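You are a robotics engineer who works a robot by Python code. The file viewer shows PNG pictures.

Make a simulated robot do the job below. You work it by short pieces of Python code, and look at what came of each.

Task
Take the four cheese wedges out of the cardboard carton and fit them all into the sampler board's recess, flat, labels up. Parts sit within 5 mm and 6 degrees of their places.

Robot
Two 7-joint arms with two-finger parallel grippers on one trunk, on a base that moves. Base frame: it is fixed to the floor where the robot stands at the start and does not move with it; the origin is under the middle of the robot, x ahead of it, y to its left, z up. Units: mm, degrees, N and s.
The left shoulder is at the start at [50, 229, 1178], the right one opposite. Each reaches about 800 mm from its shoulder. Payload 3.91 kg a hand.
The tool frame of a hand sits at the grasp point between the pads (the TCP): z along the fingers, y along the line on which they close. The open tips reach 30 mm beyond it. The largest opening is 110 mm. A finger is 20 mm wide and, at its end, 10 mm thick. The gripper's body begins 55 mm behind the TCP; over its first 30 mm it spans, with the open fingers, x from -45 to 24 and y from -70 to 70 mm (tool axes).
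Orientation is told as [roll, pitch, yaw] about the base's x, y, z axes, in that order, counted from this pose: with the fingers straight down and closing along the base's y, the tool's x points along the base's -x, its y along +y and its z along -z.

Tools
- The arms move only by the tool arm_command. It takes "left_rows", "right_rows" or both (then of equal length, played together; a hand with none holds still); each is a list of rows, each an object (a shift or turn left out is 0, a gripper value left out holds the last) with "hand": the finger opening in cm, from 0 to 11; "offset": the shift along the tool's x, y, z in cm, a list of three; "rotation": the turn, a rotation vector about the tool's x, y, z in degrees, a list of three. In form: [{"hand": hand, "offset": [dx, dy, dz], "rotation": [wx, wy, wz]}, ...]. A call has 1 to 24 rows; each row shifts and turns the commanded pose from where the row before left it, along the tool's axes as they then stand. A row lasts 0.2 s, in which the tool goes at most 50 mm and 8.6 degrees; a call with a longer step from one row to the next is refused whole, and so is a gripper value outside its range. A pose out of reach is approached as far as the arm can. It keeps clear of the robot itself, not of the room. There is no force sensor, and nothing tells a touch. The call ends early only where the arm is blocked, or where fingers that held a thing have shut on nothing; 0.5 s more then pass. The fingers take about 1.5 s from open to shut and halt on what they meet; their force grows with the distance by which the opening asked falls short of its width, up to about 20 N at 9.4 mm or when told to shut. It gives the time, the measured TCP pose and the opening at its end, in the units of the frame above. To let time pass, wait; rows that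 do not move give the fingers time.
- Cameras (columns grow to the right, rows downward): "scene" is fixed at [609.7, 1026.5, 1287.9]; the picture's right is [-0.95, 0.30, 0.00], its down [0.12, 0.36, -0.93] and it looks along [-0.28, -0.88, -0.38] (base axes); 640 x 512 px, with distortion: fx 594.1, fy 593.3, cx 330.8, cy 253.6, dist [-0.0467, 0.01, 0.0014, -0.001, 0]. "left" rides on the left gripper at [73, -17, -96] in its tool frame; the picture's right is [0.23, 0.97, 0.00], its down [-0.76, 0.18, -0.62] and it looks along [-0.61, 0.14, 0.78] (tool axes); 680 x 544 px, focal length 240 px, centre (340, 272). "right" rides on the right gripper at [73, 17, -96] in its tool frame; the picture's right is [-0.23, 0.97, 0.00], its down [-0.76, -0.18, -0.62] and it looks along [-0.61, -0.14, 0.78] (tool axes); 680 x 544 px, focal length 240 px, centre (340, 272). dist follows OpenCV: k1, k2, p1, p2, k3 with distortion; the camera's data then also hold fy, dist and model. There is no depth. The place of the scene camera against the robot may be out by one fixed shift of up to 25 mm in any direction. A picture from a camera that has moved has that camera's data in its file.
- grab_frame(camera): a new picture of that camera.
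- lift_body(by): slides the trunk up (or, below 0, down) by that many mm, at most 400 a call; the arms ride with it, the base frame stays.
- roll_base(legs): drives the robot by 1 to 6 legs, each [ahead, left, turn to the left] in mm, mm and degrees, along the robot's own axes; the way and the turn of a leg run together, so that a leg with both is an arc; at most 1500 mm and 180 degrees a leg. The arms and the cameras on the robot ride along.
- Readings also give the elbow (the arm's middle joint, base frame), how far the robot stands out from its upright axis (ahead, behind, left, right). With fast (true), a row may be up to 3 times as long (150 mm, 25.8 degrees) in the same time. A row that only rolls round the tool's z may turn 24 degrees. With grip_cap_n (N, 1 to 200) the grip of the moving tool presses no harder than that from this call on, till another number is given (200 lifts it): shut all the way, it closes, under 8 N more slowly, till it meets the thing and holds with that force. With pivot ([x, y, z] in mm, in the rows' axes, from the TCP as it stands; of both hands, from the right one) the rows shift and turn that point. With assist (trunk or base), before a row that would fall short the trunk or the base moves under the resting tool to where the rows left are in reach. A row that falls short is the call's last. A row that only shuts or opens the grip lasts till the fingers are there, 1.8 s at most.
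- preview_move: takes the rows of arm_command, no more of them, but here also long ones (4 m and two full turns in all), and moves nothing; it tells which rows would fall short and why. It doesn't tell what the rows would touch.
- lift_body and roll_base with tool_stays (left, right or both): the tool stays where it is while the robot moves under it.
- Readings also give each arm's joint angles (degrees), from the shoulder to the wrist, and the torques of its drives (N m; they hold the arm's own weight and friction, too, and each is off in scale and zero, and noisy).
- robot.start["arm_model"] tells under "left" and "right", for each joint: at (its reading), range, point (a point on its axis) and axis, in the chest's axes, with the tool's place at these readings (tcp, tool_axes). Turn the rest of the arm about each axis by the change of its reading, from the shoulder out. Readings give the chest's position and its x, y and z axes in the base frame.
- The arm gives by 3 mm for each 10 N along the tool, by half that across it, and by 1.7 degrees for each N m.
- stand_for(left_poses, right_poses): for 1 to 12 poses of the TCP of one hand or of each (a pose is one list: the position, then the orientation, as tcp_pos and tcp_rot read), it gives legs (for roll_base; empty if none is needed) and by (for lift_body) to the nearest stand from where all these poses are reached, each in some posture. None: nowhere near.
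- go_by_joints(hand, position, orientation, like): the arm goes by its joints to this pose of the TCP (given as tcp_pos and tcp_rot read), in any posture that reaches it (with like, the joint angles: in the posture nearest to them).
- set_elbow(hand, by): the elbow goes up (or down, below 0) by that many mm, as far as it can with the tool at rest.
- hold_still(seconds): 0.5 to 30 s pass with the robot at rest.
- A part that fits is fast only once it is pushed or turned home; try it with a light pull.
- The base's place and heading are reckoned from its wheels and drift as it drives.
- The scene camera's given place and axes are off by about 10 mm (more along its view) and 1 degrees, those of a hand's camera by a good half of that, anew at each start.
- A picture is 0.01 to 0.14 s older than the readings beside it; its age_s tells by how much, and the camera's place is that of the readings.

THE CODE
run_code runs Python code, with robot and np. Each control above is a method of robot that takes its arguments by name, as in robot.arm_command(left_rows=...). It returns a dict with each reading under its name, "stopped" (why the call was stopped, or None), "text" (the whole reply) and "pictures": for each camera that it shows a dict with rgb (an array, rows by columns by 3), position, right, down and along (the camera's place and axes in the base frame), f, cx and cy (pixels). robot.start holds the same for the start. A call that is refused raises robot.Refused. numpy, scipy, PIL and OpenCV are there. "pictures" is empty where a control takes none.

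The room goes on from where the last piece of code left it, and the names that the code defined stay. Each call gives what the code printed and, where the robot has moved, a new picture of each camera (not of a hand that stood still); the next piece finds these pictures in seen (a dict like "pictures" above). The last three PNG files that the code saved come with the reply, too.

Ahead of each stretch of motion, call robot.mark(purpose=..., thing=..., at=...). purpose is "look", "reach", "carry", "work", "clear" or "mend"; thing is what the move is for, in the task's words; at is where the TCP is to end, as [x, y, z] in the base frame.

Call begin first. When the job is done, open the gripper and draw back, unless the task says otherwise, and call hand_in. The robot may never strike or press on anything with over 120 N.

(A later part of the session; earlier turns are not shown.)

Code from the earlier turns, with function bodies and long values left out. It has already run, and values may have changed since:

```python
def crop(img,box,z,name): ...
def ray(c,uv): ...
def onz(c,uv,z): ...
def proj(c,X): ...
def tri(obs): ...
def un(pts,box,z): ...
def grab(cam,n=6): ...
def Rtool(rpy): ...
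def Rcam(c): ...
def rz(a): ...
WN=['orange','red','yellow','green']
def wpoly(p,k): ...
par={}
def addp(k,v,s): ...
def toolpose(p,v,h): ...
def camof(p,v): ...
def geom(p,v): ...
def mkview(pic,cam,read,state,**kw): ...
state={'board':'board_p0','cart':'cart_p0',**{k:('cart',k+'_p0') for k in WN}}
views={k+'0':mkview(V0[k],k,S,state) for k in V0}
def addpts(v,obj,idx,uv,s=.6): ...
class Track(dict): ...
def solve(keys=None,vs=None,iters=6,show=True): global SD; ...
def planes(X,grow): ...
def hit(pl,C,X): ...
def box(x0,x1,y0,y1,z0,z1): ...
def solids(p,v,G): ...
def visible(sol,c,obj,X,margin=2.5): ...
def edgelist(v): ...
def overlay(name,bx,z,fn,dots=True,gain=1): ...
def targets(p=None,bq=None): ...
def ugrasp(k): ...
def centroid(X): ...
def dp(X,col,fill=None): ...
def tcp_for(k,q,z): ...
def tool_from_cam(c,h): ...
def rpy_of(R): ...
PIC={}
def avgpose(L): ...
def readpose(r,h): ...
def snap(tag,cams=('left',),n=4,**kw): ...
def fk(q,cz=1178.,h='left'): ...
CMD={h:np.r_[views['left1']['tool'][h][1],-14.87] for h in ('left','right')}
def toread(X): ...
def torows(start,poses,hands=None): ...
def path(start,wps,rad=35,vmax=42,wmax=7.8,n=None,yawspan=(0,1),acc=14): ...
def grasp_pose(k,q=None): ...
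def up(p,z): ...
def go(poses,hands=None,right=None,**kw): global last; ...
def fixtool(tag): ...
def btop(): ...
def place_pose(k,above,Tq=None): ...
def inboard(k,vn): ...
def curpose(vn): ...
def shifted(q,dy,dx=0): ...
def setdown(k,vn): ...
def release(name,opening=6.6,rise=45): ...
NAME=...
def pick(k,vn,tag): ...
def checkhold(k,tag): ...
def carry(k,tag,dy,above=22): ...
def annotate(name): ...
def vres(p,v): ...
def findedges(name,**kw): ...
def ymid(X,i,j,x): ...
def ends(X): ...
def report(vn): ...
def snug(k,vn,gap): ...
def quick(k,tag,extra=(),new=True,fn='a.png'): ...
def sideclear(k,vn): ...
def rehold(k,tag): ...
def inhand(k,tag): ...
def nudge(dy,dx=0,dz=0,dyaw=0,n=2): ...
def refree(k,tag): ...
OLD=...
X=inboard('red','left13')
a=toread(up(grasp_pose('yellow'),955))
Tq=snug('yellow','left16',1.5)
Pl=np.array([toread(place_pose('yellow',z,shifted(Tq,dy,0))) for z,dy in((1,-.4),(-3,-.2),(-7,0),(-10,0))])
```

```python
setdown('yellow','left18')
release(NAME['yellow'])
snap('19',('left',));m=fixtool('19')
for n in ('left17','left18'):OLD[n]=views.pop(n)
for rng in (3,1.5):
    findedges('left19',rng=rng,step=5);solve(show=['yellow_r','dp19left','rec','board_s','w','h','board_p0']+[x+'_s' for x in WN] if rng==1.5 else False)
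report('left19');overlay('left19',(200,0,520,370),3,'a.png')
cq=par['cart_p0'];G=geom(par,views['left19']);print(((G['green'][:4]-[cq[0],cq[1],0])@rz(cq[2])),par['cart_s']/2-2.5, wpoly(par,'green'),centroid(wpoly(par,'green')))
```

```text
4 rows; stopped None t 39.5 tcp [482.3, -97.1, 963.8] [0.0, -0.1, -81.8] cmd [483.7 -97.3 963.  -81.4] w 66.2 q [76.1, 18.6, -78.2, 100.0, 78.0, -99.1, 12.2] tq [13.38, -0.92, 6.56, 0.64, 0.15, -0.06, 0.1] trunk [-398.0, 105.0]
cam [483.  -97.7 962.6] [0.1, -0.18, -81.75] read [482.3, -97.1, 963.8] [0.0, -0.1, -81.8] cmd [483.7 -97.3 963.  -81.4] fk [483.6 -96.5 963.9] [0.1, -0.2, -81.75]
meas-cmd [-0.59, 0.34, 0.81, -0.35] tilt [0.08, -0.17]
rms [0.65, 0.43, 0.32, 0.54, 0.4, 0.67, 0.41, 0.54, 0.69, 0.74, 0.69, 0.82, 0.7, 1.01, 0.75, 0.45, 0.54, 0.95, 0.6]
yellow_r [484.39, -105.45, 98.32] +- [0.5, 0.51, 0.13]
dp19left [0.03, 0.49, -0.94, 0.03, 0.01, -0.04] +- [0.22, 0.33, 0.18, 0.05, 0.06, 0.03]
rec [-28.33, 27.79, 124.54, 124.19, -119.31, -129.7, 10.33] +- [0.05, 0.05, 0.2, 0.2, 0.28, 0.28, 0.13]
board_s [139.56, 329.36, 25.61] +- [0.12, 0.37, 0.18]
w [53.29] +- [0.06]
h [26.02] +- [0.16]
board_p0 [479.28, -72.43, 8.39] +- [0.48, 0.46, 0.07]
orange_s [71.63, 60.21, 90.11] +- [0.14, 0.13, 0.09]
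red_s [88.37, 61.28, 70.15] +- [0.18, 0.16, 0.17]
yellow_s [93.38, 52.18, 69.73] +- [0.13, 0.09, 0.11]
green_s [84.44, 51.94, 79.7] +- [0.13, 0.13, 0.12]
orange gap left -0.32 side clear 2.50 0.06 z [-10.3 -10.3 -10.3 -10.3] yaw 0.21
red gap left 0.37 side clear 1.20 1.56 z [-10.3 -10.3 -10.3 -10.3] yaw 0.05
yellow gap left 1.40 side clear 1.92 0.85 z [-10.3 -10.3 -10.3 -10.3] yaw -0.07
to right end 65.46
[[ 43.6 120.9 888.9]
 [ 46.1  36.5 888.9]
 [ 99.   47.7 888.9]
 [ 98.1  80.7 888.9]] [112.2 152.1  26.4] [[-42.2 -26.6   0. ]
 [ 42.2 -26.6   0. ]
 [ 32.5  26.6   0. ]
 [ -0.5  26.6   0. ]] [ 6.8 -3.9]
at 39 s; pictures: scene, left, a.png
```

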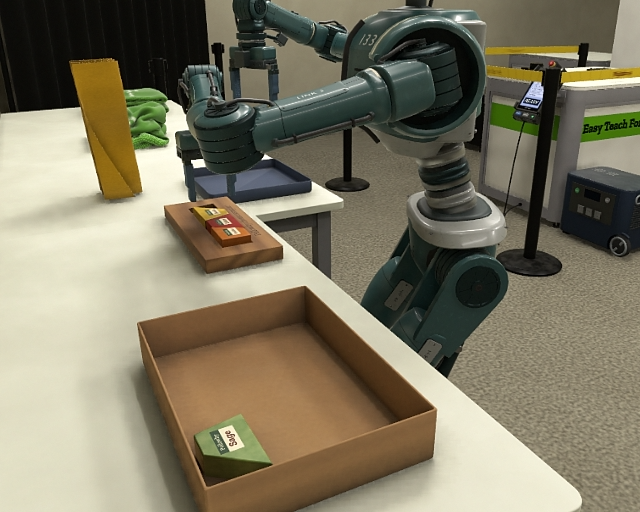

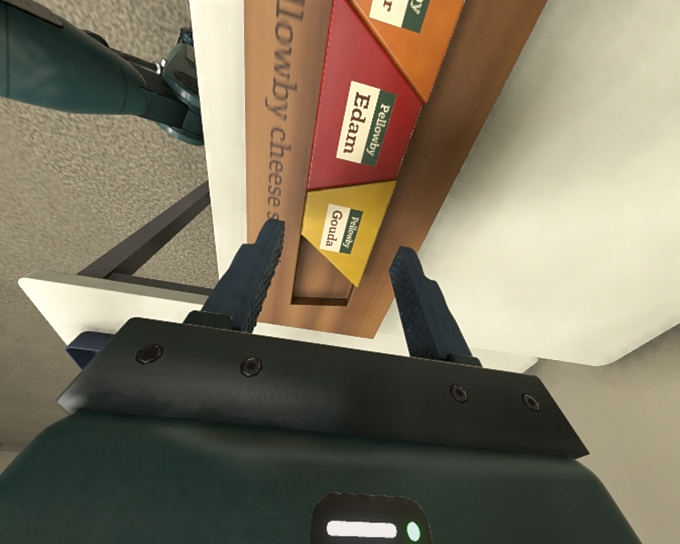

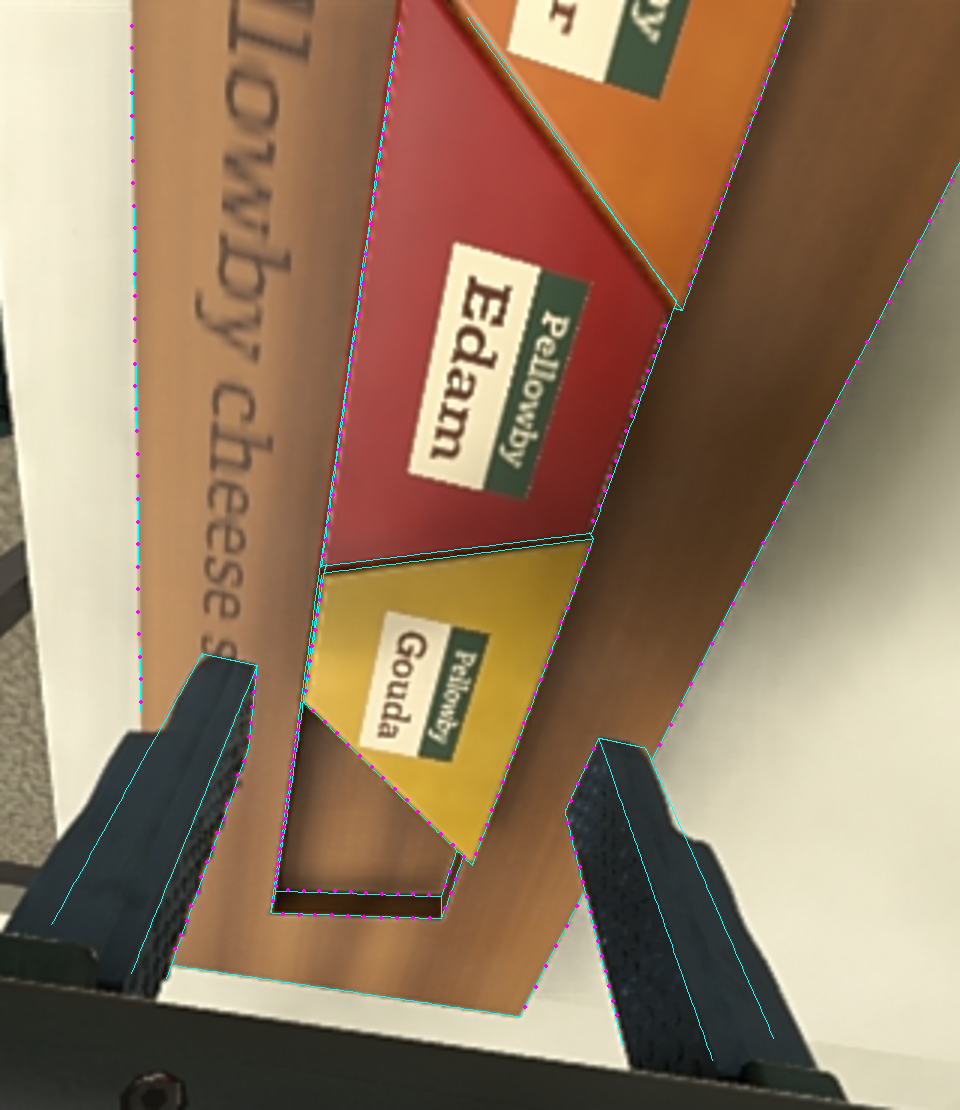

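```python
def wf(u,v,z=None,q=None):
    q=par[state['green'][1]] if q is None else q
    return toread(np.r_[(rz(q[2])@[u,v,0])[:2]+q[:2],grasp_pose('green')[2] if z is None else z,q[2]])
CMD['left']=toread(curpose('left19'))
a=wf(-26.5,-15.8,958)
Pl=path(CMD['left'],[up(a,992),a],rad=40,acc=40)
print(robot.preview_move(left_rows=torows(CMD['left'],list(Pl)+[wf(-26.5,-15.8)]))['text'])
robot.mark(purpose='reach',thing=NAME['green'],at=a[:3].tolist())
go(Pl)
snap('20',('left',));m=fixtool('20')
for rng in (3,1.5):
    findedges('left20',rng=rng,step=5);solve(show=['green_p0','green_s','dp20left','cart_s','cart_p0','cth'] if rng==1.5 else False)
overlay('left20',(100,0,680,370),2,'a.png')
cq=par['cart_p0'];G=geom(par,views['left20']);print(((G['green'][:4]-[cq[0],cq[1],0])@rz(cq[2])),((G['leftp'][:4]-[cq[0],cq[1],0])@rz(cq[2])))
```

```text
every row is in reach
20 rows; stopped None t 43.8 tcp [536.8, 590.4, 957.1] [-0.2, 0.1, -79.5] cmd [538.  592.8 958.  -79.8] w 66.2 q [64.0, 96.0, -74.3, 67.4, 96.4, -81.8, -93.3] tq [3.78, 6.96, 5.8, -0.8, -0.05, 0.05, 0.11] trunk [-398.0, 105.0]
cam [535.4 591.4 956.5] [-0.11, -0.04, -79.43] read [536.8, 590.4, 957.1] [-0.2, 0.1, -79.5] cmd [538.  592.8 958.  -79.8] fk [535.1 591.2 957.4] [-0.16, -0.02, -79.5]
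meas-cmd [-2.4, -1.74, -0.88, 0.27] tilt [-0.16, 0.0]
rms [0.65, 0.43, 0.32, 0.55, 0.4, 0.67, 0.4, 0.54, 0.69, 0.74, 0.69, 0.82, 0.7, 1.01, 0.75, 0.45, 0.55, 0.95, 0.59, 0.52]
green_p0 [559.82, 569.22, -79.98] +- [0.65, 0.49, 0.1]
green_s [84.42, 51.93, 79.69] +- [0.13, 0.12, 0.12]
dp20left [-0.43, 0.04, 0.18, -0.07, 0.03, -0.0] +- [0.27, 0.27, 0.21, 0.07, 0.07, 0.05]
cart_s [229.39, 309.13, 57.97] +- [0.21, 0.3, 0.2]
cart_p0 [500.67, 480.26, 8.34] +- [0.56, 0.45, 0.07]
cth [3.09] +- [0.2]
[[ 43.6 120.8 888.8]
 [ 46.   36.5 888.8]
 [ 99.   47.7 888.8]
 [ 98.   80.7 888.8]] [[ 84.9 114.8 926.4]
 [ 85.6  95.9 926.4]
 [ 95.6  96.2 926.4]
 [ 94.9 115.1 926.4]]
at 44 s; pictures: scene, left, a.png
```

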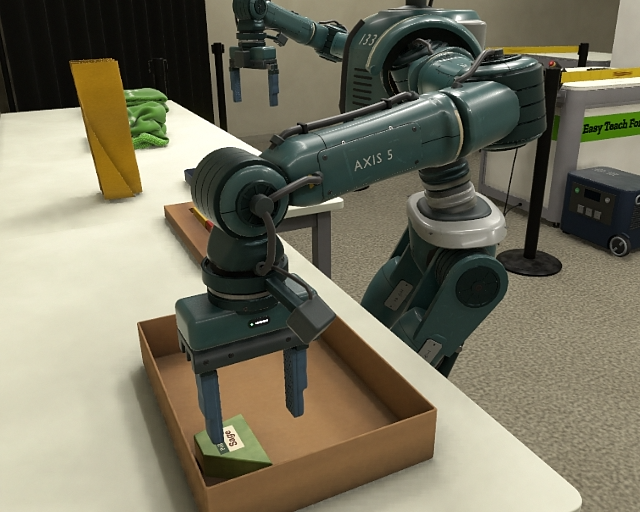

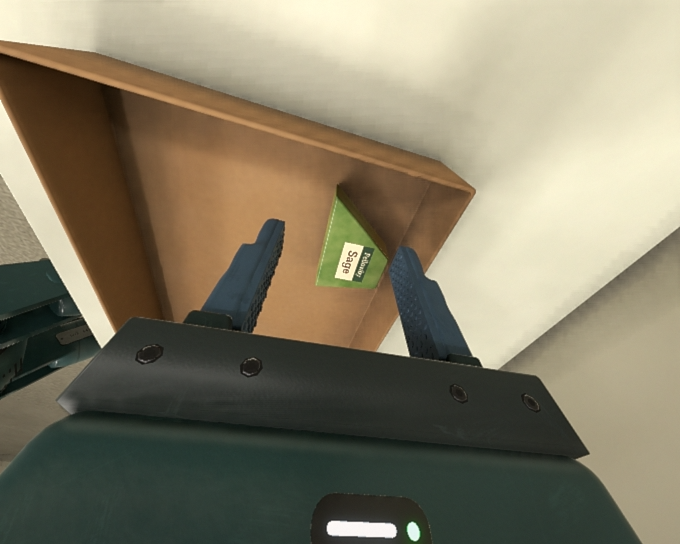

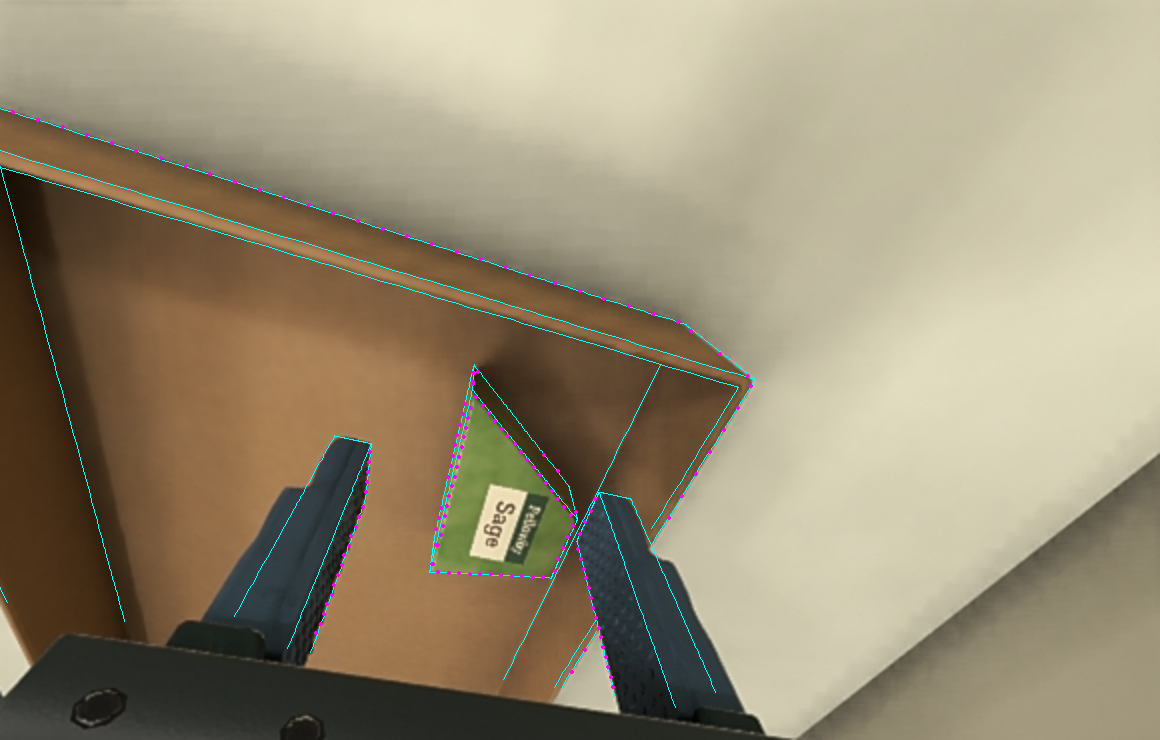

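```python
CMD['left']=toread(curpose('left20'))
a=wf(-26.5,-16.3);Pl=path(CMD['left'],[a],acc=20)
robot.mark(purpose='reach',thing=NAME['green'],at=a[:3].tolist())
go(Pl)
snap('21',('left',));m=fixtool('21')
for rng in (3,1.5):
    findedges('left21',rng=rng,step=5);solve(keys=['dp21left'],vs=['left21'],show=rng==1.5)
q=par['green_p0'];G=geom(par,views['left21']);c=((G['leftp'][1]-[q[0],q[1],0])@rz(q[2]))[:2]
d=centroid(wpoly(par,'green'))-c;d/=np.linalg.norm(d)
W=wpoly(par,'green');s=np.linalg.solve(np.c_[d,(W[0]-W[3])[:2]],W[0,:2]-c)[0];print('corner',c,'dir',d.round(2).tolist(),'to contact',s)
assert 0<s<12
CMD['left']=toread(curpose('left21'))
e=CMD['left']+np.r_[rz(q[2]-par['db'][2])@[*(d*(s+22)),0],0]
Pl=path(CMD['left'],[e],acc=8)
robot.mark(purpose='work',thing=NAME['green'],at=e[:3].tolist())
go(Pl)
addp('green_p1',q+np.r_[(rz(q[2])@[*(d*21.5),0])[:2],0],[5,5,8]);state['green']=('cart','green_p1')
addp('cart_p1',par['cart_p0'],[2,2,1]);state['cart']='cart_p1'
snap('22',('left',));m=fixtool('22')
for rng in (5,3,1.5):
    findedges('left22',rng=rng,step=5);solve(keys=['dp22left','green_p1','cart_p1'],vs=['left22'],show=rng==1.5)
overlay('left22',(100,0,680,370),2,'a.png')
```

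```text
3 rows; stopped None t 44.8 tcp [539.3, 593.9, 908.3] [-0.2, 0.1, -79.5] cmd [537.6 592.7 907.3 -79.8] w 66.2 q [60.0, 93.1, -79.1, 64.1, 100.0, -73.7, -94.8] tq [4.26, 7.83, 5.42, -1.22, -0.03, 0.07, 0.11] trunk [-398.0, 105.0]
cam [538.1 592.5 907.9] [-0.13, -0.0, -79.43] read [539.3, 593.9, 908.3] [-0.2, 0.1, -79.5] cmd [537.6 592.7 907.3 -79.8] fk [538.3 593.5 908.7] [-0.08, 0.01, -79.42]
meas-cmd [0.87, 0.67, 1.11, 0.33] tilt [-0.12, 0.03]
rms [0.53]
dp21left [-0.44, -0.28, 0.06, -0.07, 0.01, 0.08] +- [0.11, 0.07, 0.13, 0.07, 0.08, 0.04]
corner [-17.6  17.8] dir [0.75, -0.66] to contact 8.055952983130544
4 rows; stopped None t 46.0 tcp [523.1, 567.8, 907.6] [-0.1, 0.2, -79.5] cmd [522.4 567.4 908.5 -79.4] w 66.3 q [58.8, 97.5, -79.7, 74.6, 99.6, -71.3, -88.7] tq [3.33, 7.68, 5.5, -0.98, 0.16, -0.06, 0.02] trunk [-398.0, 105.0]
cam [522.  567.4 907. ] [-0.14, 0.03, -79.5] read [523.1, 567.8, 907.6] [-0.1, 0.2, -79.5] cmd [522.4 567.4 908.5 -79.4] fk [523.4 567.8 908.6] [-0.07, 0.05, -79.49]
meas-cmd [0.6, 0.27, -0.51, -0.13] tilt [-0.09, 0.08]
rms [0.52]
dp22left [-0.06, 0.03, 1.38, -0.05, 0.02, -0.0] +- [0.53, 0.53, 0.36, 0.07, 0.08, 0.08]
green_p1 [550.51, 549.78, -78.35] +- [0.56, 0.68, 0.25]
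cart_p1 [501.19, 480.02, 8.25] +- [0.68, 0.54, 0.09]
at 46 s; pictures: scene, left, a.png
```

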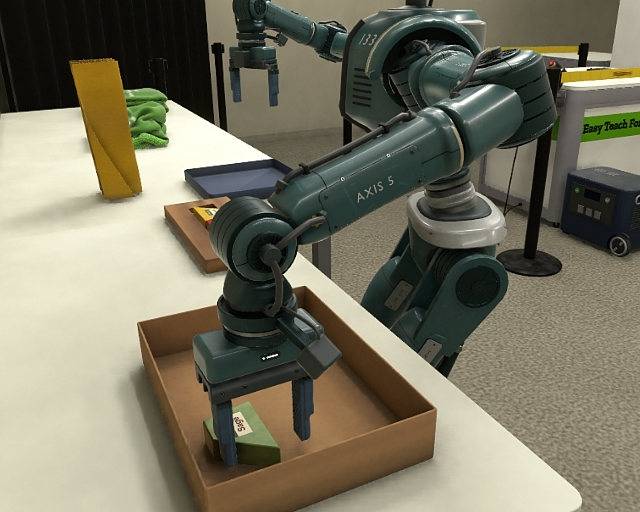

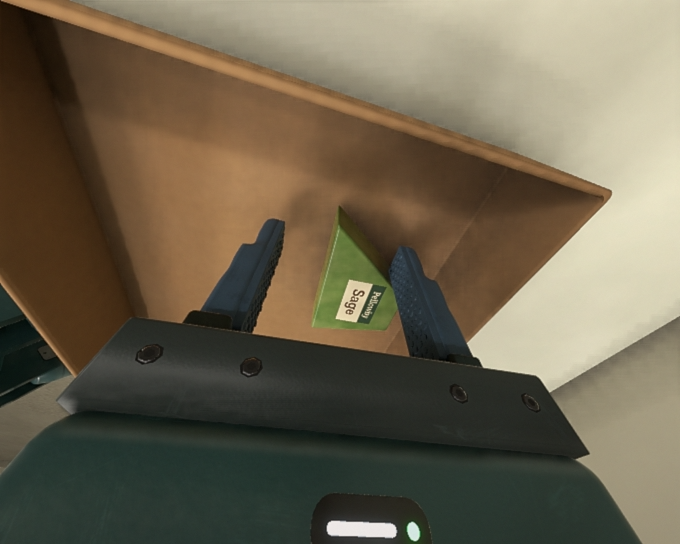

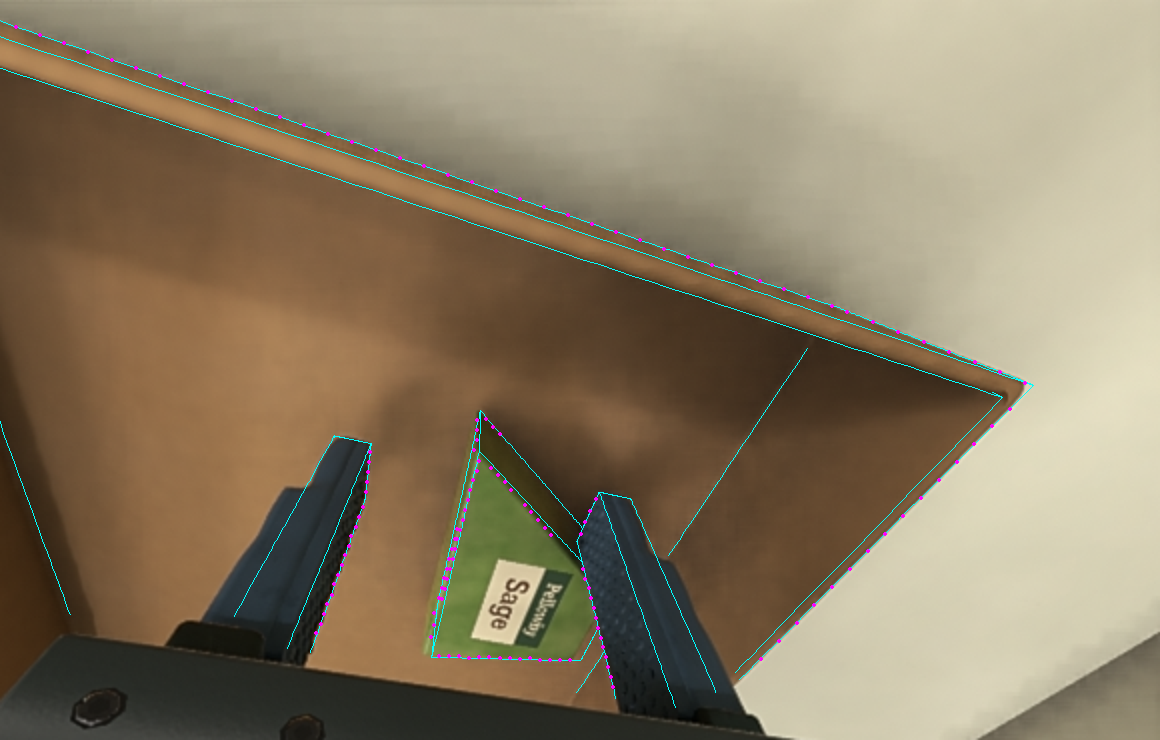

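```python
state['cart']='cart_p0';del views['left22'];del par['cart_p1']
snap('22',('left','scene'));m=fixtool('22')
views['scene22']['skip']=('board','rec','orange','red','yellow','cart')
par['green_p1']=par['green_p1']+[-2.2,0,0]
for rng in (1.8,1.2,1.2):
    findedges('left22',rng=rng,step=4);findedges('scene22',rng=rng+.5,step=3,margin=1.5);solve(keys=['dp22left','green_p1'],vs=['left22','scene22'],show=True)
overlay('left22',(280,180,440,350),6,'a.png');overlay('scene22',(180,385,320,490),7,'b.png')
cq=par['cart_p0'];G=geom(par,views['left22']);print(((G['green'][:4]-[cq[0],cq[1],0])@rz(cq[2])))
q=par['green_p1'];print((curpose('left22')[:3]-[q[0],q[1],0])@rz(q[2]))
```

```text
cam [522.  567.4 907. ] [-0.14, 0.03, -79.5] read [523.1, 567.8, 907.6] [-0.1, 0.2, -79.5] cmd [522.4 567.4 908.5 -79.4] fk [523.4 567.8 908.6] [-0.07, 0.05, -79.49]
meas-cmd [0.6, 0.27, -0.51, -0.13] tilt [-0.09, 0.08]
rms [0.49, 0.46]
dp22left [0.11, 0.39, 0.54, -0.02, -0.09, 0.07] +- [0.16, 0.06, 0.12, 0.06, 0.07, 0.03]
green_p1 [548.47, 550.32, -79.49] +- [0.09, 0.17, 0.17]
rms [0.37, 0.36]
dp22left [0.15, 0.4, 0.52, -0.03, -0.09, 0.07] +- [0.15, 0.06, 0.11, 0.06, 0.07, 0.03]
green_p1 [548.44, 550.3, -79.77] +- [0.09, 0.17, 0.15]
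rms [0.36, 0.35]
dp22left [0.15, 0.41, 0.52, -0.03, -0.09, 0.07] +- [0.15, 0.06, 0.11, 0.06, 0.07, 0.03]
green_p1 [548.42, 550.3, -79.83] +- [0.08, 0.17, 0.15]
[[ 29.4 103.7 888.8]
 [ 32.1  19.3 888.8]
 [ 85.1  30.7 888.8]
 [ 84.   63.7 888.8]]
[-21.6 -20.4 908.5]
at 46 s; pictures: a.png, b.png
```

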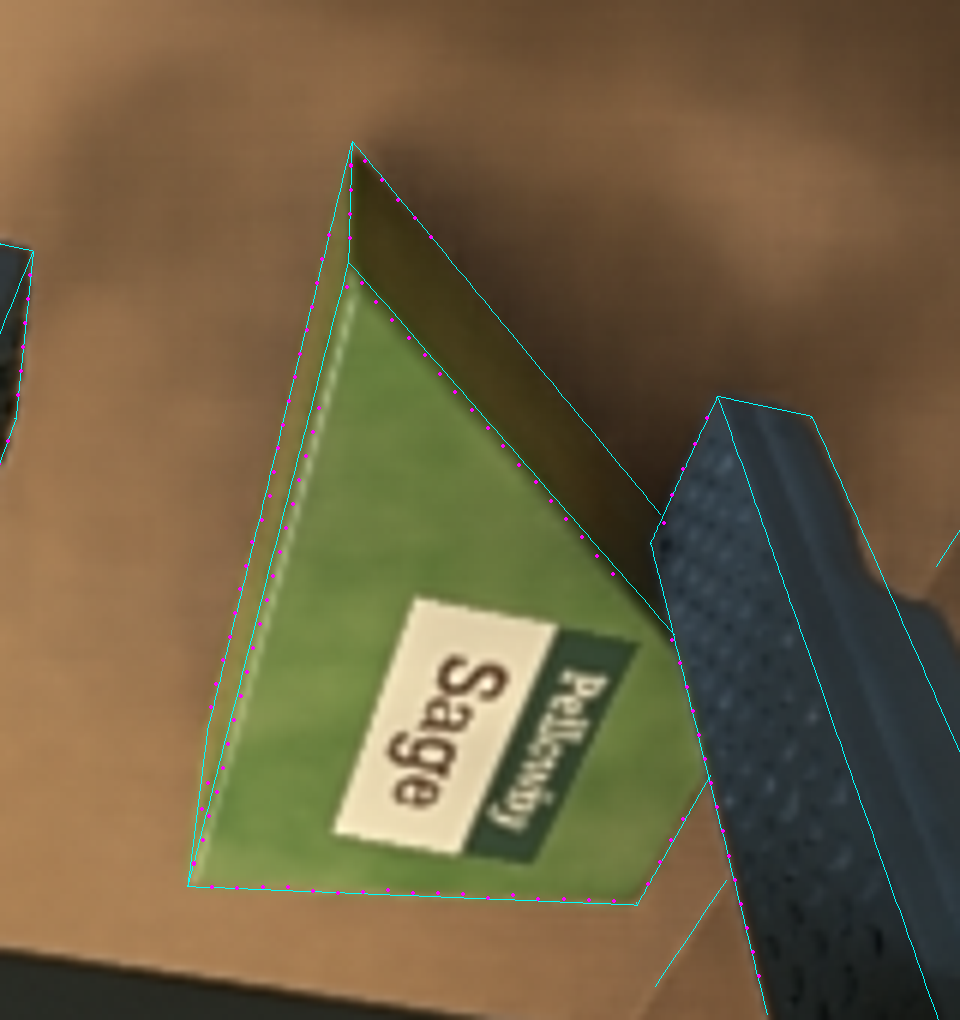

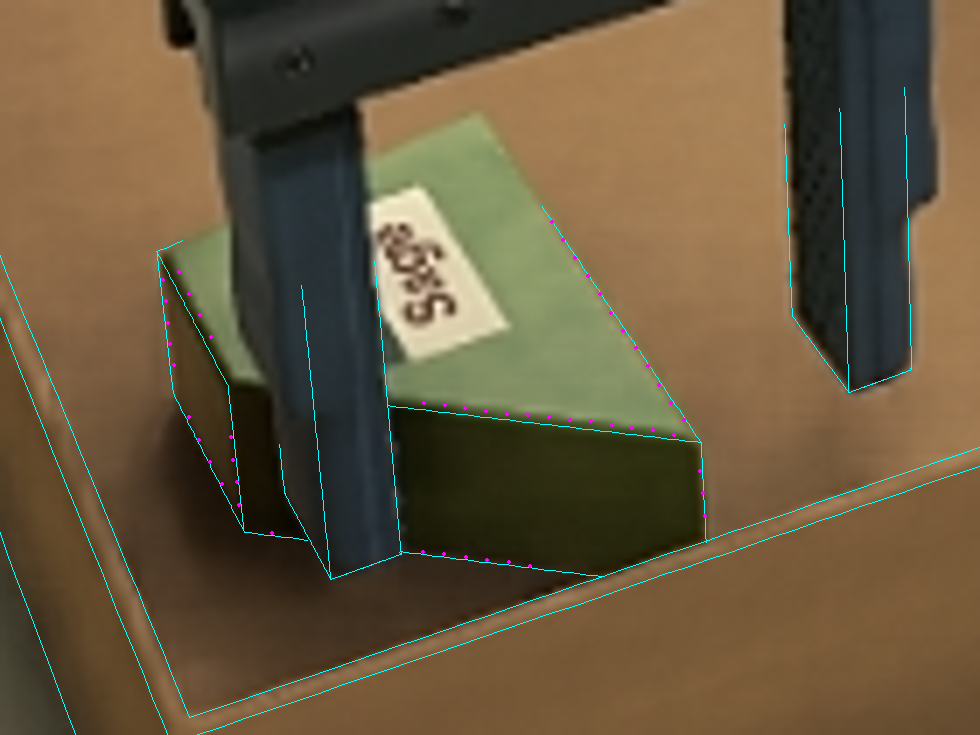

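```python
CMD['left']=toread(curpose('left22'))
Pl=np.array([wf(u,v) for u,v in((-20.5,-13),(-17.5,-3),(-9,0),(2,0),(10,0),(13,0),(13,0))])
robot.mark(purpose='reach',thing=NAME['green'],at=Pl[-1,:3].tolist())
go(Pl,[6.3]+[None]*5+[4.2])
checkhold('green','23')
def lasttarget(vn):
    X=wpoly(par,'green');L=(X[1,0]+X[2,0]-X[0,0]-X[3,0])/2;free=ends(inboard('yellow',vn))[1]-par['rec'][4:6].mean()-L
    print('free',free);return snug('green',vn,free*.54)
Tq=lasttarget('left23');dy=((Tq-targets()[0]['green'])*[1,1,0]@rz(par['board_p0'][2]))[1];print(dy)
carry('green','24',dy,above=25)
report('left24')
```

```text
7 rows; stopped None t 48.1 tcp [549.8, 534.8, 909.2] [0.0, 0.1, -80.0] cmd [549.4 537.8 907.3 -79.6] w 53.5 q [59.3, 93.7, -77.1, 75.9, 96.2, -73.4, -83.5] tq [4.67, 7.22, 5.83, -0.96, 0.08, 0.02, 0.06] trunk [-398.0, 105.0]
cam [549.1 535.8 906.6] [-0.03, 0.15, -79.86] read [549.8, 534.8, 909.2] [0.0, 0.1, -80.0] cmd [549.4 537.8 907.3 -79.6] fk [548.6 537.  908.1] [-0.09, 0.17, -79.94]
meas-cmd [-0.38, -1.6, 0.69, -0.31] tilt [-0.05, 0.15]
rms [0.65, 0.43, 0.33, 0.55, 0.41, 0.66, 0.38, 0.54, 0.68, 0.73, 0.69, 0.81, 0.71, 1.01, 0.75, 0.46, 0.58, 0.96, 0.59, 0.5, 0.5, 0.35, 0.33, 1.05]
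green_h23 [-13.15, 0.19, -0.01, -19.73, -0.02, -0.01] +- [0.23, 0.06, 0.08, 0.31, 0.1, 0.27]
green_s [84.31, 52.02, 79.54] +- [0.12, 0.11, 0.11]
dp23left [-0.17, -0.03, -0.17, -0.01, 0.0, 0.01] +- [0.41, 0.55, 0.42, 0.07, 0.08, 0.07]
free 6.9377469743588165
1.9043796916790219
22 rows; stopped None t 52.9 tcp [488.3, -168.7, 956.7] [0.2, -0.2, -81.8] cmd [ 494.2 -168.6  956.2  -81.4] w 53.5 q [77.6, 5.4, -80.3, 84.1, 76.5, -96.9, 9.9] tq [13.75, -0.69, 6.46, 1.17, 0.02, 0.06, 0.06] trunk [-398.0, 105.0]
cam [ 488.6 -169.9  955.6] [0.33, -0.19, -81.77] read [488.3, -168.7, 956.7] [0.2, -0.2, -81.8] cmd [ 494.2 -168.6  956.2  -81.4] fk [ 488.6 -169.1  956. ] [0.23, -0.14, -81.81]
meas-cmd [-5.72, -0.57, 0.33, -0.4] tilt [0.25, -0.17]
rms [0.65, 0.43, 0.33, 0.56, 0.41, 0.67, 0.39, 0.54, 0.68, 0.73, 0.69, 0.81, 0.71, 0.98, 0.73, 0.45, 0.58, 1.0, 0.65, 0.5, 0.51, 0.35, 0.33, 1.04, 1.07]
left [-0.35, -4.85, 1.88, 0.37, -0.22, -0.4] +- [0.08, 0.16, 0.23, 0.03, 0.03, 0.03]
green_h24 [-13.54, 0.21, -0.03, -19.13, -0.03, -0.24] +- [0.19, 0.04, 0.05, 0.25, 0.05, 0.38]
dp24left [0.18, 0.7, -0.53, -0.01, 0.1, -0.03] +- [0.23, 0.29, 0.18, 0.06, 0.06, 0.04]
w [53.26] +- [0.05]
h [26.06] +- [0.15]
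rec [-28.33, 27.78, 124.54, 124.18, -119.35, -129.68, 10.2] +- [0.04, 0.05, 0.18, 0.18, 0.27, 0.27, 0.13]
board_p0 [479.37, -72.41, 8.39] +- [0.47, 0.45, 0.07]
orange_s [71.54, 60.22, 90.08] +- [0.14, 0.13, 0.09]
red_s [88.35, 61.26, 70.13] +- [0.18, 0.16, 0.17]
yellow_s [93.38, 52.14, 69.72] +- [0.12, 0.08, 0.11]
green_s [84.36, 52.11, 79.47] +- [0.11, 0.1, 0.1]
orange [[27.6, 53.1], [27.4, 124.7], [-25.9, 124.6], [-25.7, 83.5]]
red [[-27.1, 83.4], [-27.1, -4.9], [26.2, 14.3], [26.1, 54.2]]
yellow [[26.9, -80.0], [26.7, 13.3], [-26.5, -6.5], [-26.4, -38.8]]
[[ -31.9  -40.3   51.1]
 [ -32.6 -124.7   51.7]
 [  20.8 -115.2   51.7]
 [  21.   -82.2   51.5]
 [ -31.8  -40.5   25. ]
 [ -32.5 -124.8   25.6]
 [  20.8 -115.4   25.6]
 [  21.1  -82.4   25.4]]
orange gap left -0.28 side clear 2.46 0.18 z [-10.2 -10.2 -10.2 -10.2] yaw 0.17
red gap left 0.29 side clear 1.20 1.63 z [-10.2 -10.2 -10.2 -10.2] yaw 0.02
yellow gap left 1.48 side clear 1.80 0.84 z [-10.2 -10.2 -10.2 -10.2] yaw 0.16
green gap left 6.44 side clear -4.18 6.69 z [25.  25.6 25.6 25.4] yaw -0.46
to right end 5.40
at 53 s; pictures: scene, left, a.png, b.png
```

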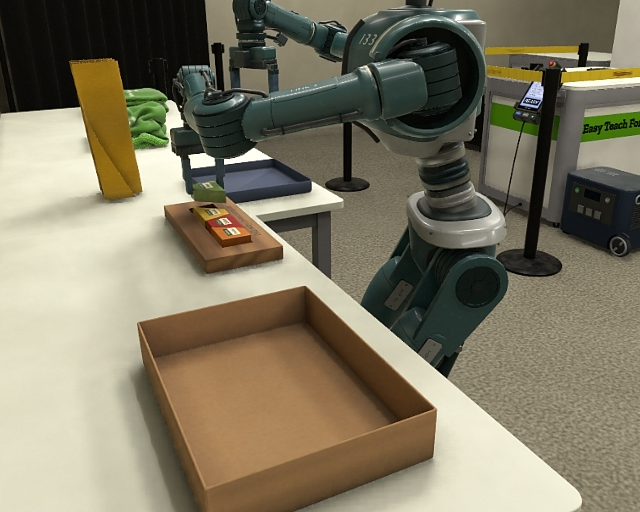

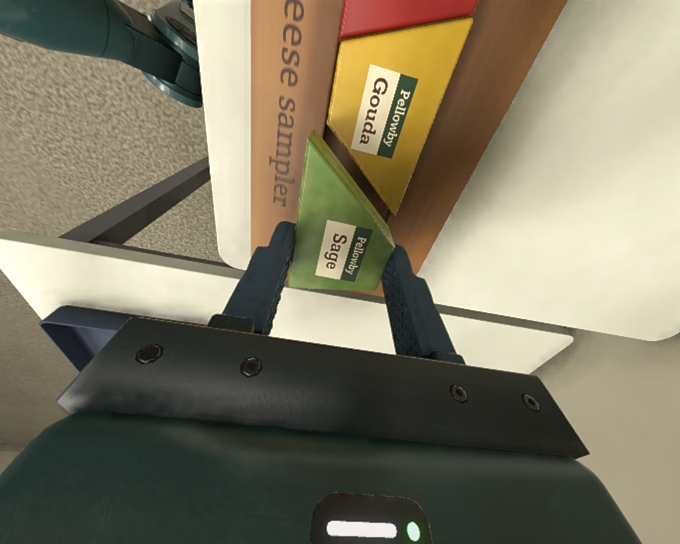

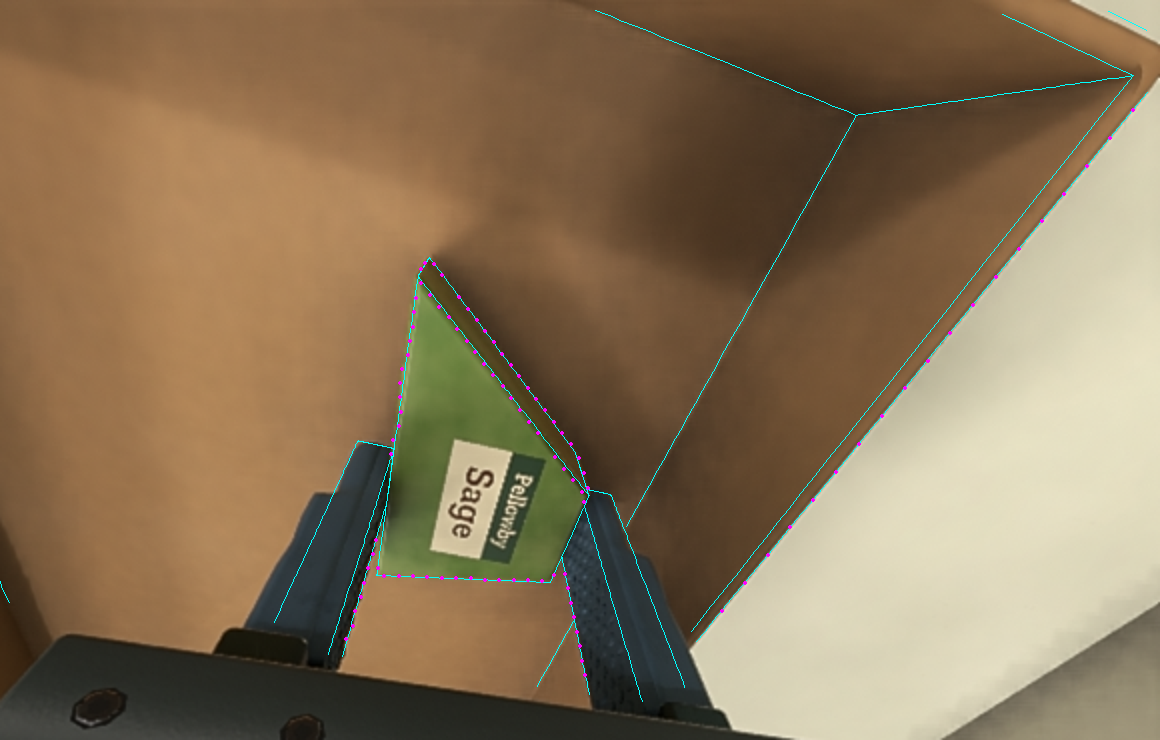

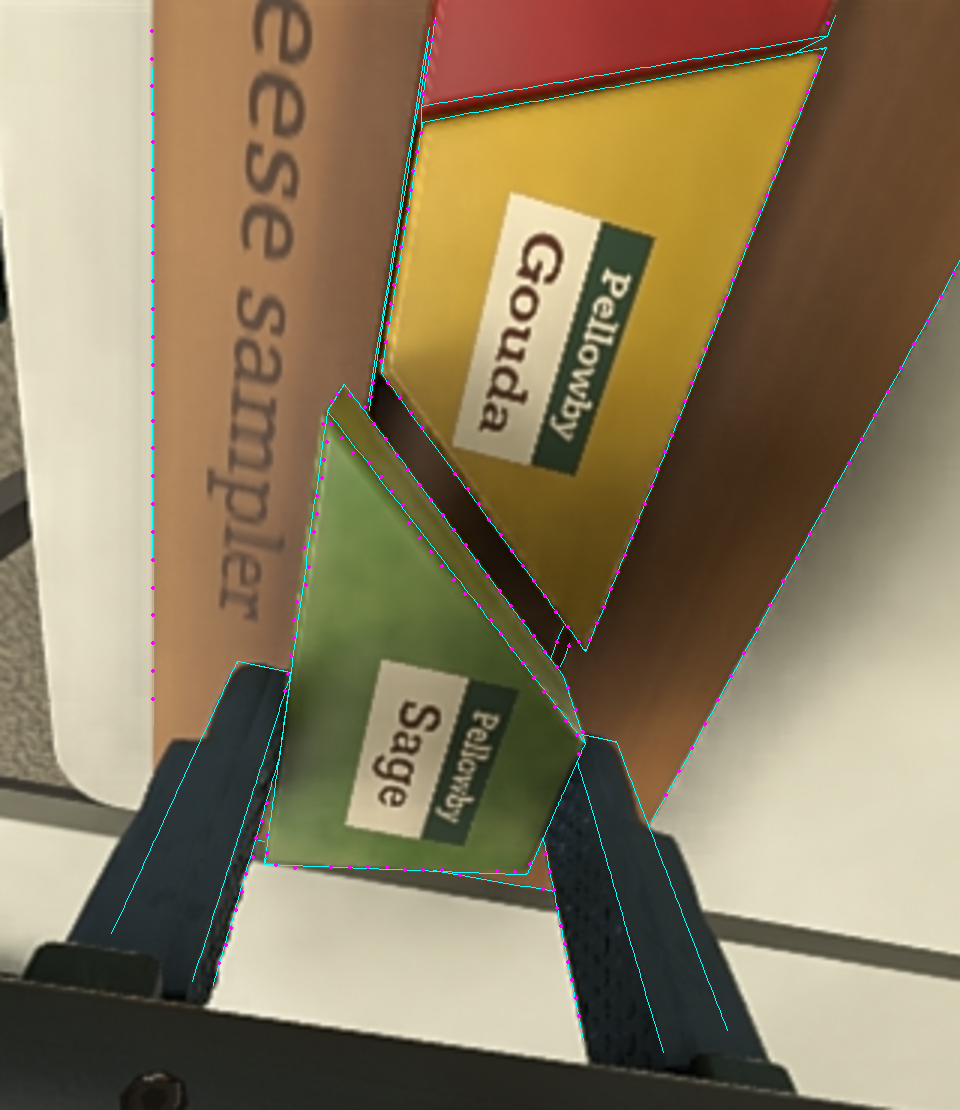

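```python
CMD['left']=toread(curpose('left24'));Tq=lasttarget('left24')
Pl=np.array([toread(place_pose('green',z,shifted(Tq,0,dx))) for z,dx in((22,-2.2),(16,-.3),(9,0),(3.5,0))]);print(Pl-CMD['left'])
robot.mark(purpose='carry',thing=NAME['green'],at=toread(place_pose('green',-10,Tq))[:3].tolist())
go(Pl);quick('green','25',fn='b.png')
CMD['left']=toread(curpose('left25'))
Pl=np.array([toread(place_pose('green',z,Tq)) for z in(1.5,-2.5,-7,-10)]);print(Pl-CMD['left'])
if sideclear('green','left25')>.3 and abs((Pl-CMD['left'])[0,1])<2:
    go(Pl);quick('green','26')
```

```text
free 6.816477519422136
[[  3.5  -0.9  -3.4   0.5]
 [  5.3  -0.6  -9.4   0.5]
 [  5.6  -0.6 -16.4   0.5]
 [  5.6  -0.6 -21.9   0.5]]
4 rows; stopped None t 54.0 tcp [495.3, -169.9, 933.8] [0.2, 0.0, -81.3] cmd [ 494.3 -169.1  934.1  -81.4] w 53.5 q [75.7, 5.4, -81.5, 82.2, 74.6, -94.8, 8.8] tq [13.95, -1.36, 6.27, 1.13, 0.06, 0.01, 0.06] trunk [-398.0, 105.0]
cam [ 493.  -169.7  933.8] [0.17, -0.19, -81.27] read [495.3, -169.9, 933.8] [0.2, 0.0, -81.3] cmd [ 494.3 -169.1  934.1  -81.4] fk [ 495.4 -169.1  934.1] [0.26, -0.16, -81.16]
meas-cmd [0.4, -0.4, 0.29, 0.14] tilt [0.22, -0.13]
rms [1.25]
green_h25 [-13.29, 0.2, -0.03, -19.13, -0.02, 0.53] +- [0.2, 0.04, 0.05, 0.27, 0.05, 0.38]
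dp25left [-0.1, 0.51, -0.66, 0.14, 0.09, -0.04] +- [0.05, 0.05, 0.05, 0.04, 0.04, 0.03]
orange gap left -0.28 side clear 2.46 0.18 z [-10.2 -10.2 -10.2 -10.2] yaw 0.17
red gap left 0.29 side clear 1.20 1.63 z [-10.2 -10.2 -10.2 -10.2] yaw 0.02
yellow gap left 1.48 side clear 1.80 0.84 z [-10.2 -10.2 -10.2 -10.2] yaw 0.16
green gap left 3.20 side clear 1.76 0.96 z [3.5 2.7 2.9 3.2] yaw 0.10
to right end 3.25
[[ -0.3  -0.2  -1.6  -0.1]
 [ -0.3  -0.2  -5.6  -0.1]
 [ -0.3  -0.2 -10.1  -0.1]
 [ -0.3  -0.2 -13.1  -0.1]]
4 rows; stopped None t 55.1 tcp [494.5, -169.6, 920.1] [0.2, 0.0, -81.3] cmd [ 494.4 -169.2  920.6  -81.4] w 53.5 q [74.4, 5.3, -82.3, 81.7, 73.5, -93.6, 8.4] tq [13.94, -0.87, 6.27, 1.22, 0.05, 0.04, 0.08] trunk [-398.0, 105.0]
cam [ 494.  -170.4  921.1] [0.18, -0.21, -81.34] read [494.5, -169.6, 920.1] [0.2, 0.0, -81.3] cmd [ 494.4 -169.2  920.6  -81.4] fk [ 494.5 -169.5  920.3] [0.19, -0.13, -81.31]
meas-cmd [0.01, -0.56, 0.26, 0.05] tilt [0.19, -0.12]
rms [0.64]
green_h26 [-13.46, 0.01, 0.03, -18.18, -0.03, 1.67] +- [0.21, 0.04, 0.05, 0.28, 0.05, 0.36]
dp26left [0.79, 0.43, -0.46, 0.02, 0.11, 0.02] +- [0.05, 0.05, 0.05, 0.03, 0.03, 0.03]
orange gap left -0.28 side clear 2.46 0.18 z [-10.2 -10.2 -10.2 -10.2] yaw 0.17
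red gap left 0.29 side clear 1.20 1.63 z [-10.2 -10.2 -10.2 -10.2] yaw 0.02
yellow gap left 1.48 side clear 1.80 0.84 z [-10.2 -10.2 -10.2 -10.2] yaw 0.16
green gap left 2.87 side clear 1.95 0.72 z [ -8.1 -10.5 -10.1  -9.2] yaw 0.13
to right end 3.39
at 55 s; pictures: scene, left, b.png, a.png
```

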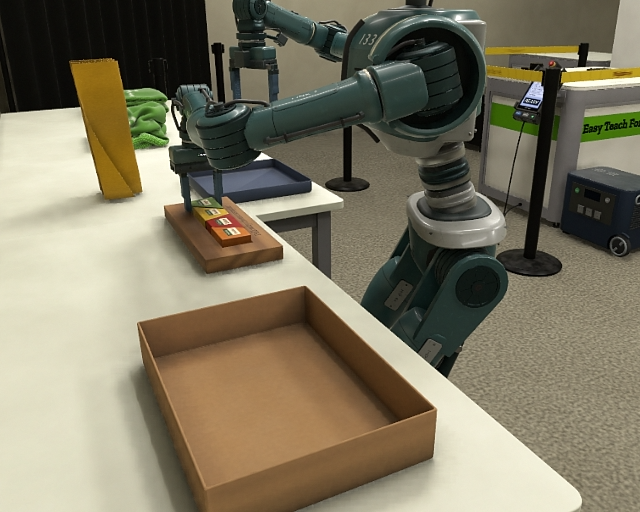

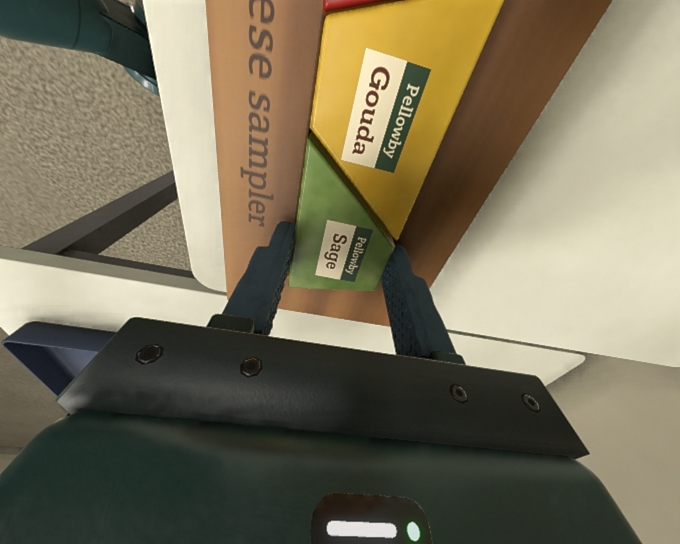

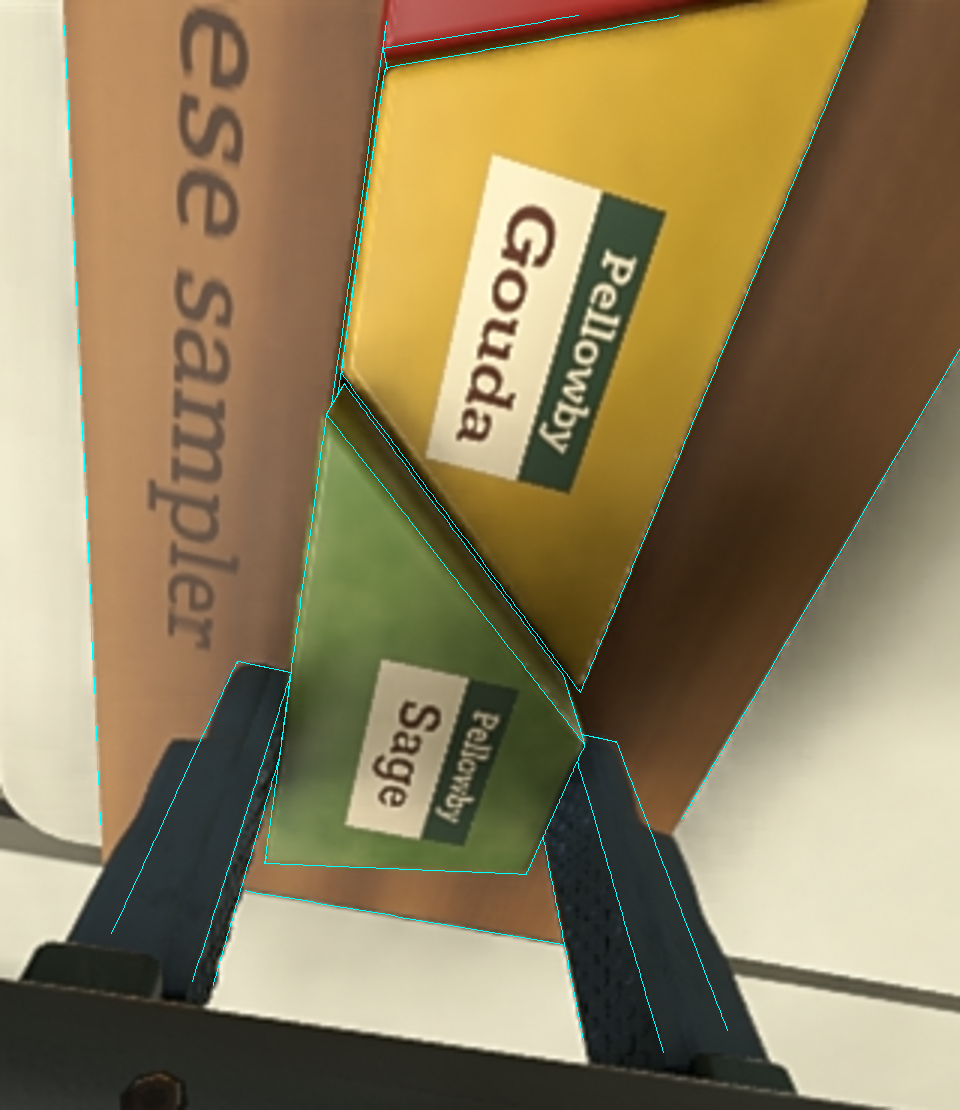

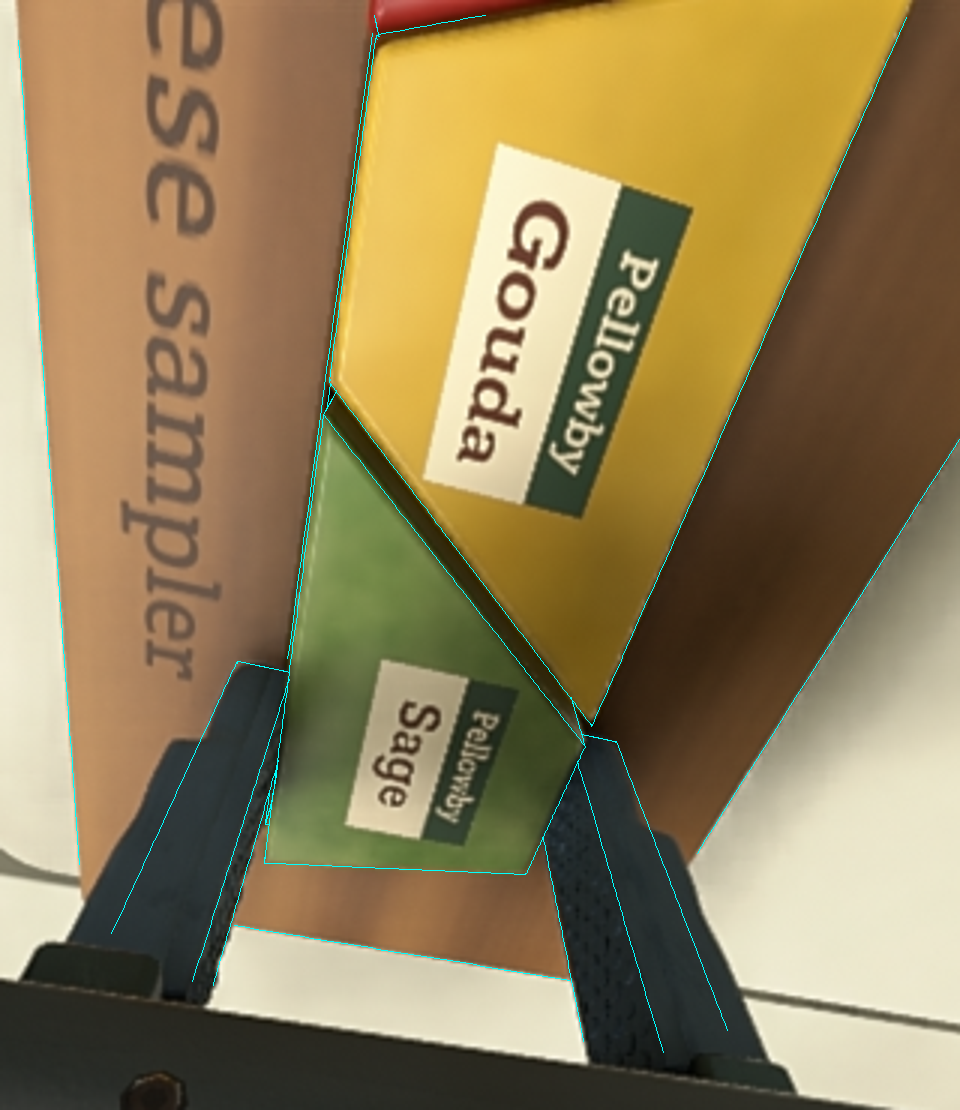

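```python
par['green_h26']=par['green_h24'].copy();setdown('green','left26')
for n in ('left25','left26'):OLD[n]=views.pop(n)
c=CMD['left'].copy();e=np.array([455,-10,1090,c[3]])
Pl=np.r_[[c],path(c,[c+[0,0,70,0],e],rad=35,acc=32)]
robot.mark(purpose='clear',thing=NAME['green'],at=e[:3].tolist())
go(Pl,[6.6,None,None,11]+[None]*(len(Pl)-4))
ks=[refree(k,'F') for k in WN];addp('board_F',par['board_p0'],[2,2,1]);state['board']='board_F'
snap('F',('left','scene','right'));m=fixtool('F')
for rng in (2.5,1.5,1.2):
    for n in ('leftF','sceneF','rightF'):findedges(n,rng=rng,step=4,margin=1.2)
    solve(keys=ks+['board_F','dpFleft','dpFright'],vs=['leftF','sceneF','rightF'],show=rng==1.2)
report('leftF');T,g=targets()
for k in WN:print(k,'off place',(par[state[k][1]]-T[k]).round(2).tolist())
overlay('leftF',(220,30,480,340),4,'a.png',dots=False)
crop(PIC['F']['scene']['rgb'],(150,180,300,285),8,'b.png');crop(PIC['F']['right']['rgb'],(375,250,535,345),8,'c.png')
```

```text
10 rows; stopped None t 57.7 tcp [453.6, -10.0, 1089.9] [0.2, -0.1, -81.2] cmd [ 455.   -10.  1090.   -81.4] w 109.9 q [99.2, 34.4, -80.3, 115.8, 103.2, -99.8, 16.9] tq [11.56, -0.76, 5.74, -1.79, 0.18, -0.08, 0.03] trunk [-398.0, 105.0]
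cam [ 452.5  -11.1 1091.1] [0.21, -0.23, -81.25] read [453.6, -10.0, 1089.9] [0.2, -0.1, -81.2] cmd [ 455.   -10.  1090.   -81.4] fk [ 454.6  -10.1 1089.9] [0.25, -0.21, -81.18]
meas-cmd [-1.16, -0.32, 0.51, 0.17] tilt [0.23, -0.19]
rms [0.27, 0.57, 0.47]
orange_rF [466.96, 14.99, 98.29] +- [0.18, 0.48, 0.27]
red_rF [472.35, -33.76, -82.3] +- [0.23, 0.99, 0.57]
yellow_rF [484.32, -105.24, 98.52] +- [0.21, 0.37, 0.28]
green_rF [491.54, -154.87, -81.99] +- [0.3, 0.38, 0.6]
board_F [479.32, -72.16, 8.36] +- [0.13, 0.25, 0.05]
dpFleft [0.65, 0.04, -0.74, 0.13, -0.02, -0.01] +- [0.27, 0.29, 0.17, 0.05, 0.07, 0.05]
dpFright [0.45, -0.6, -0.01, -0.07, -0.01, -0.06] +- [0.41, 0.43, 0.47, 0.07, 0.07, 0.06]
orange gap left 0.52 side clear 2.14 0.65 z [-10.2 -10.2 -10.2 -10.2] yaw -0.08
red gap left -0.29 side clear -0.12 2.28 z [-10.2 -10.2 -10.2 -10.2] yaw -0.67
yellow gap left 1.67 side clear 1.76 0.89 z [-10.2 -10.2 -10.2 -10.2] yaw 0.16
green gap left 2.72 side clear 1.50 1.09 z [-10.2 -10.2 -10.2 -10.2] yaw -0.35
to right end 3.67
orange off place [0.61, 0.83, -0.08]
red off place [-1.49, 3.06, -0.67]
yellow off place [-0.11, 3.55, 0.16]
green off place [-0.02, 2.43, -0.35]
at 58 s; pictures: scene, left, a.png, b.png, c.png
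```

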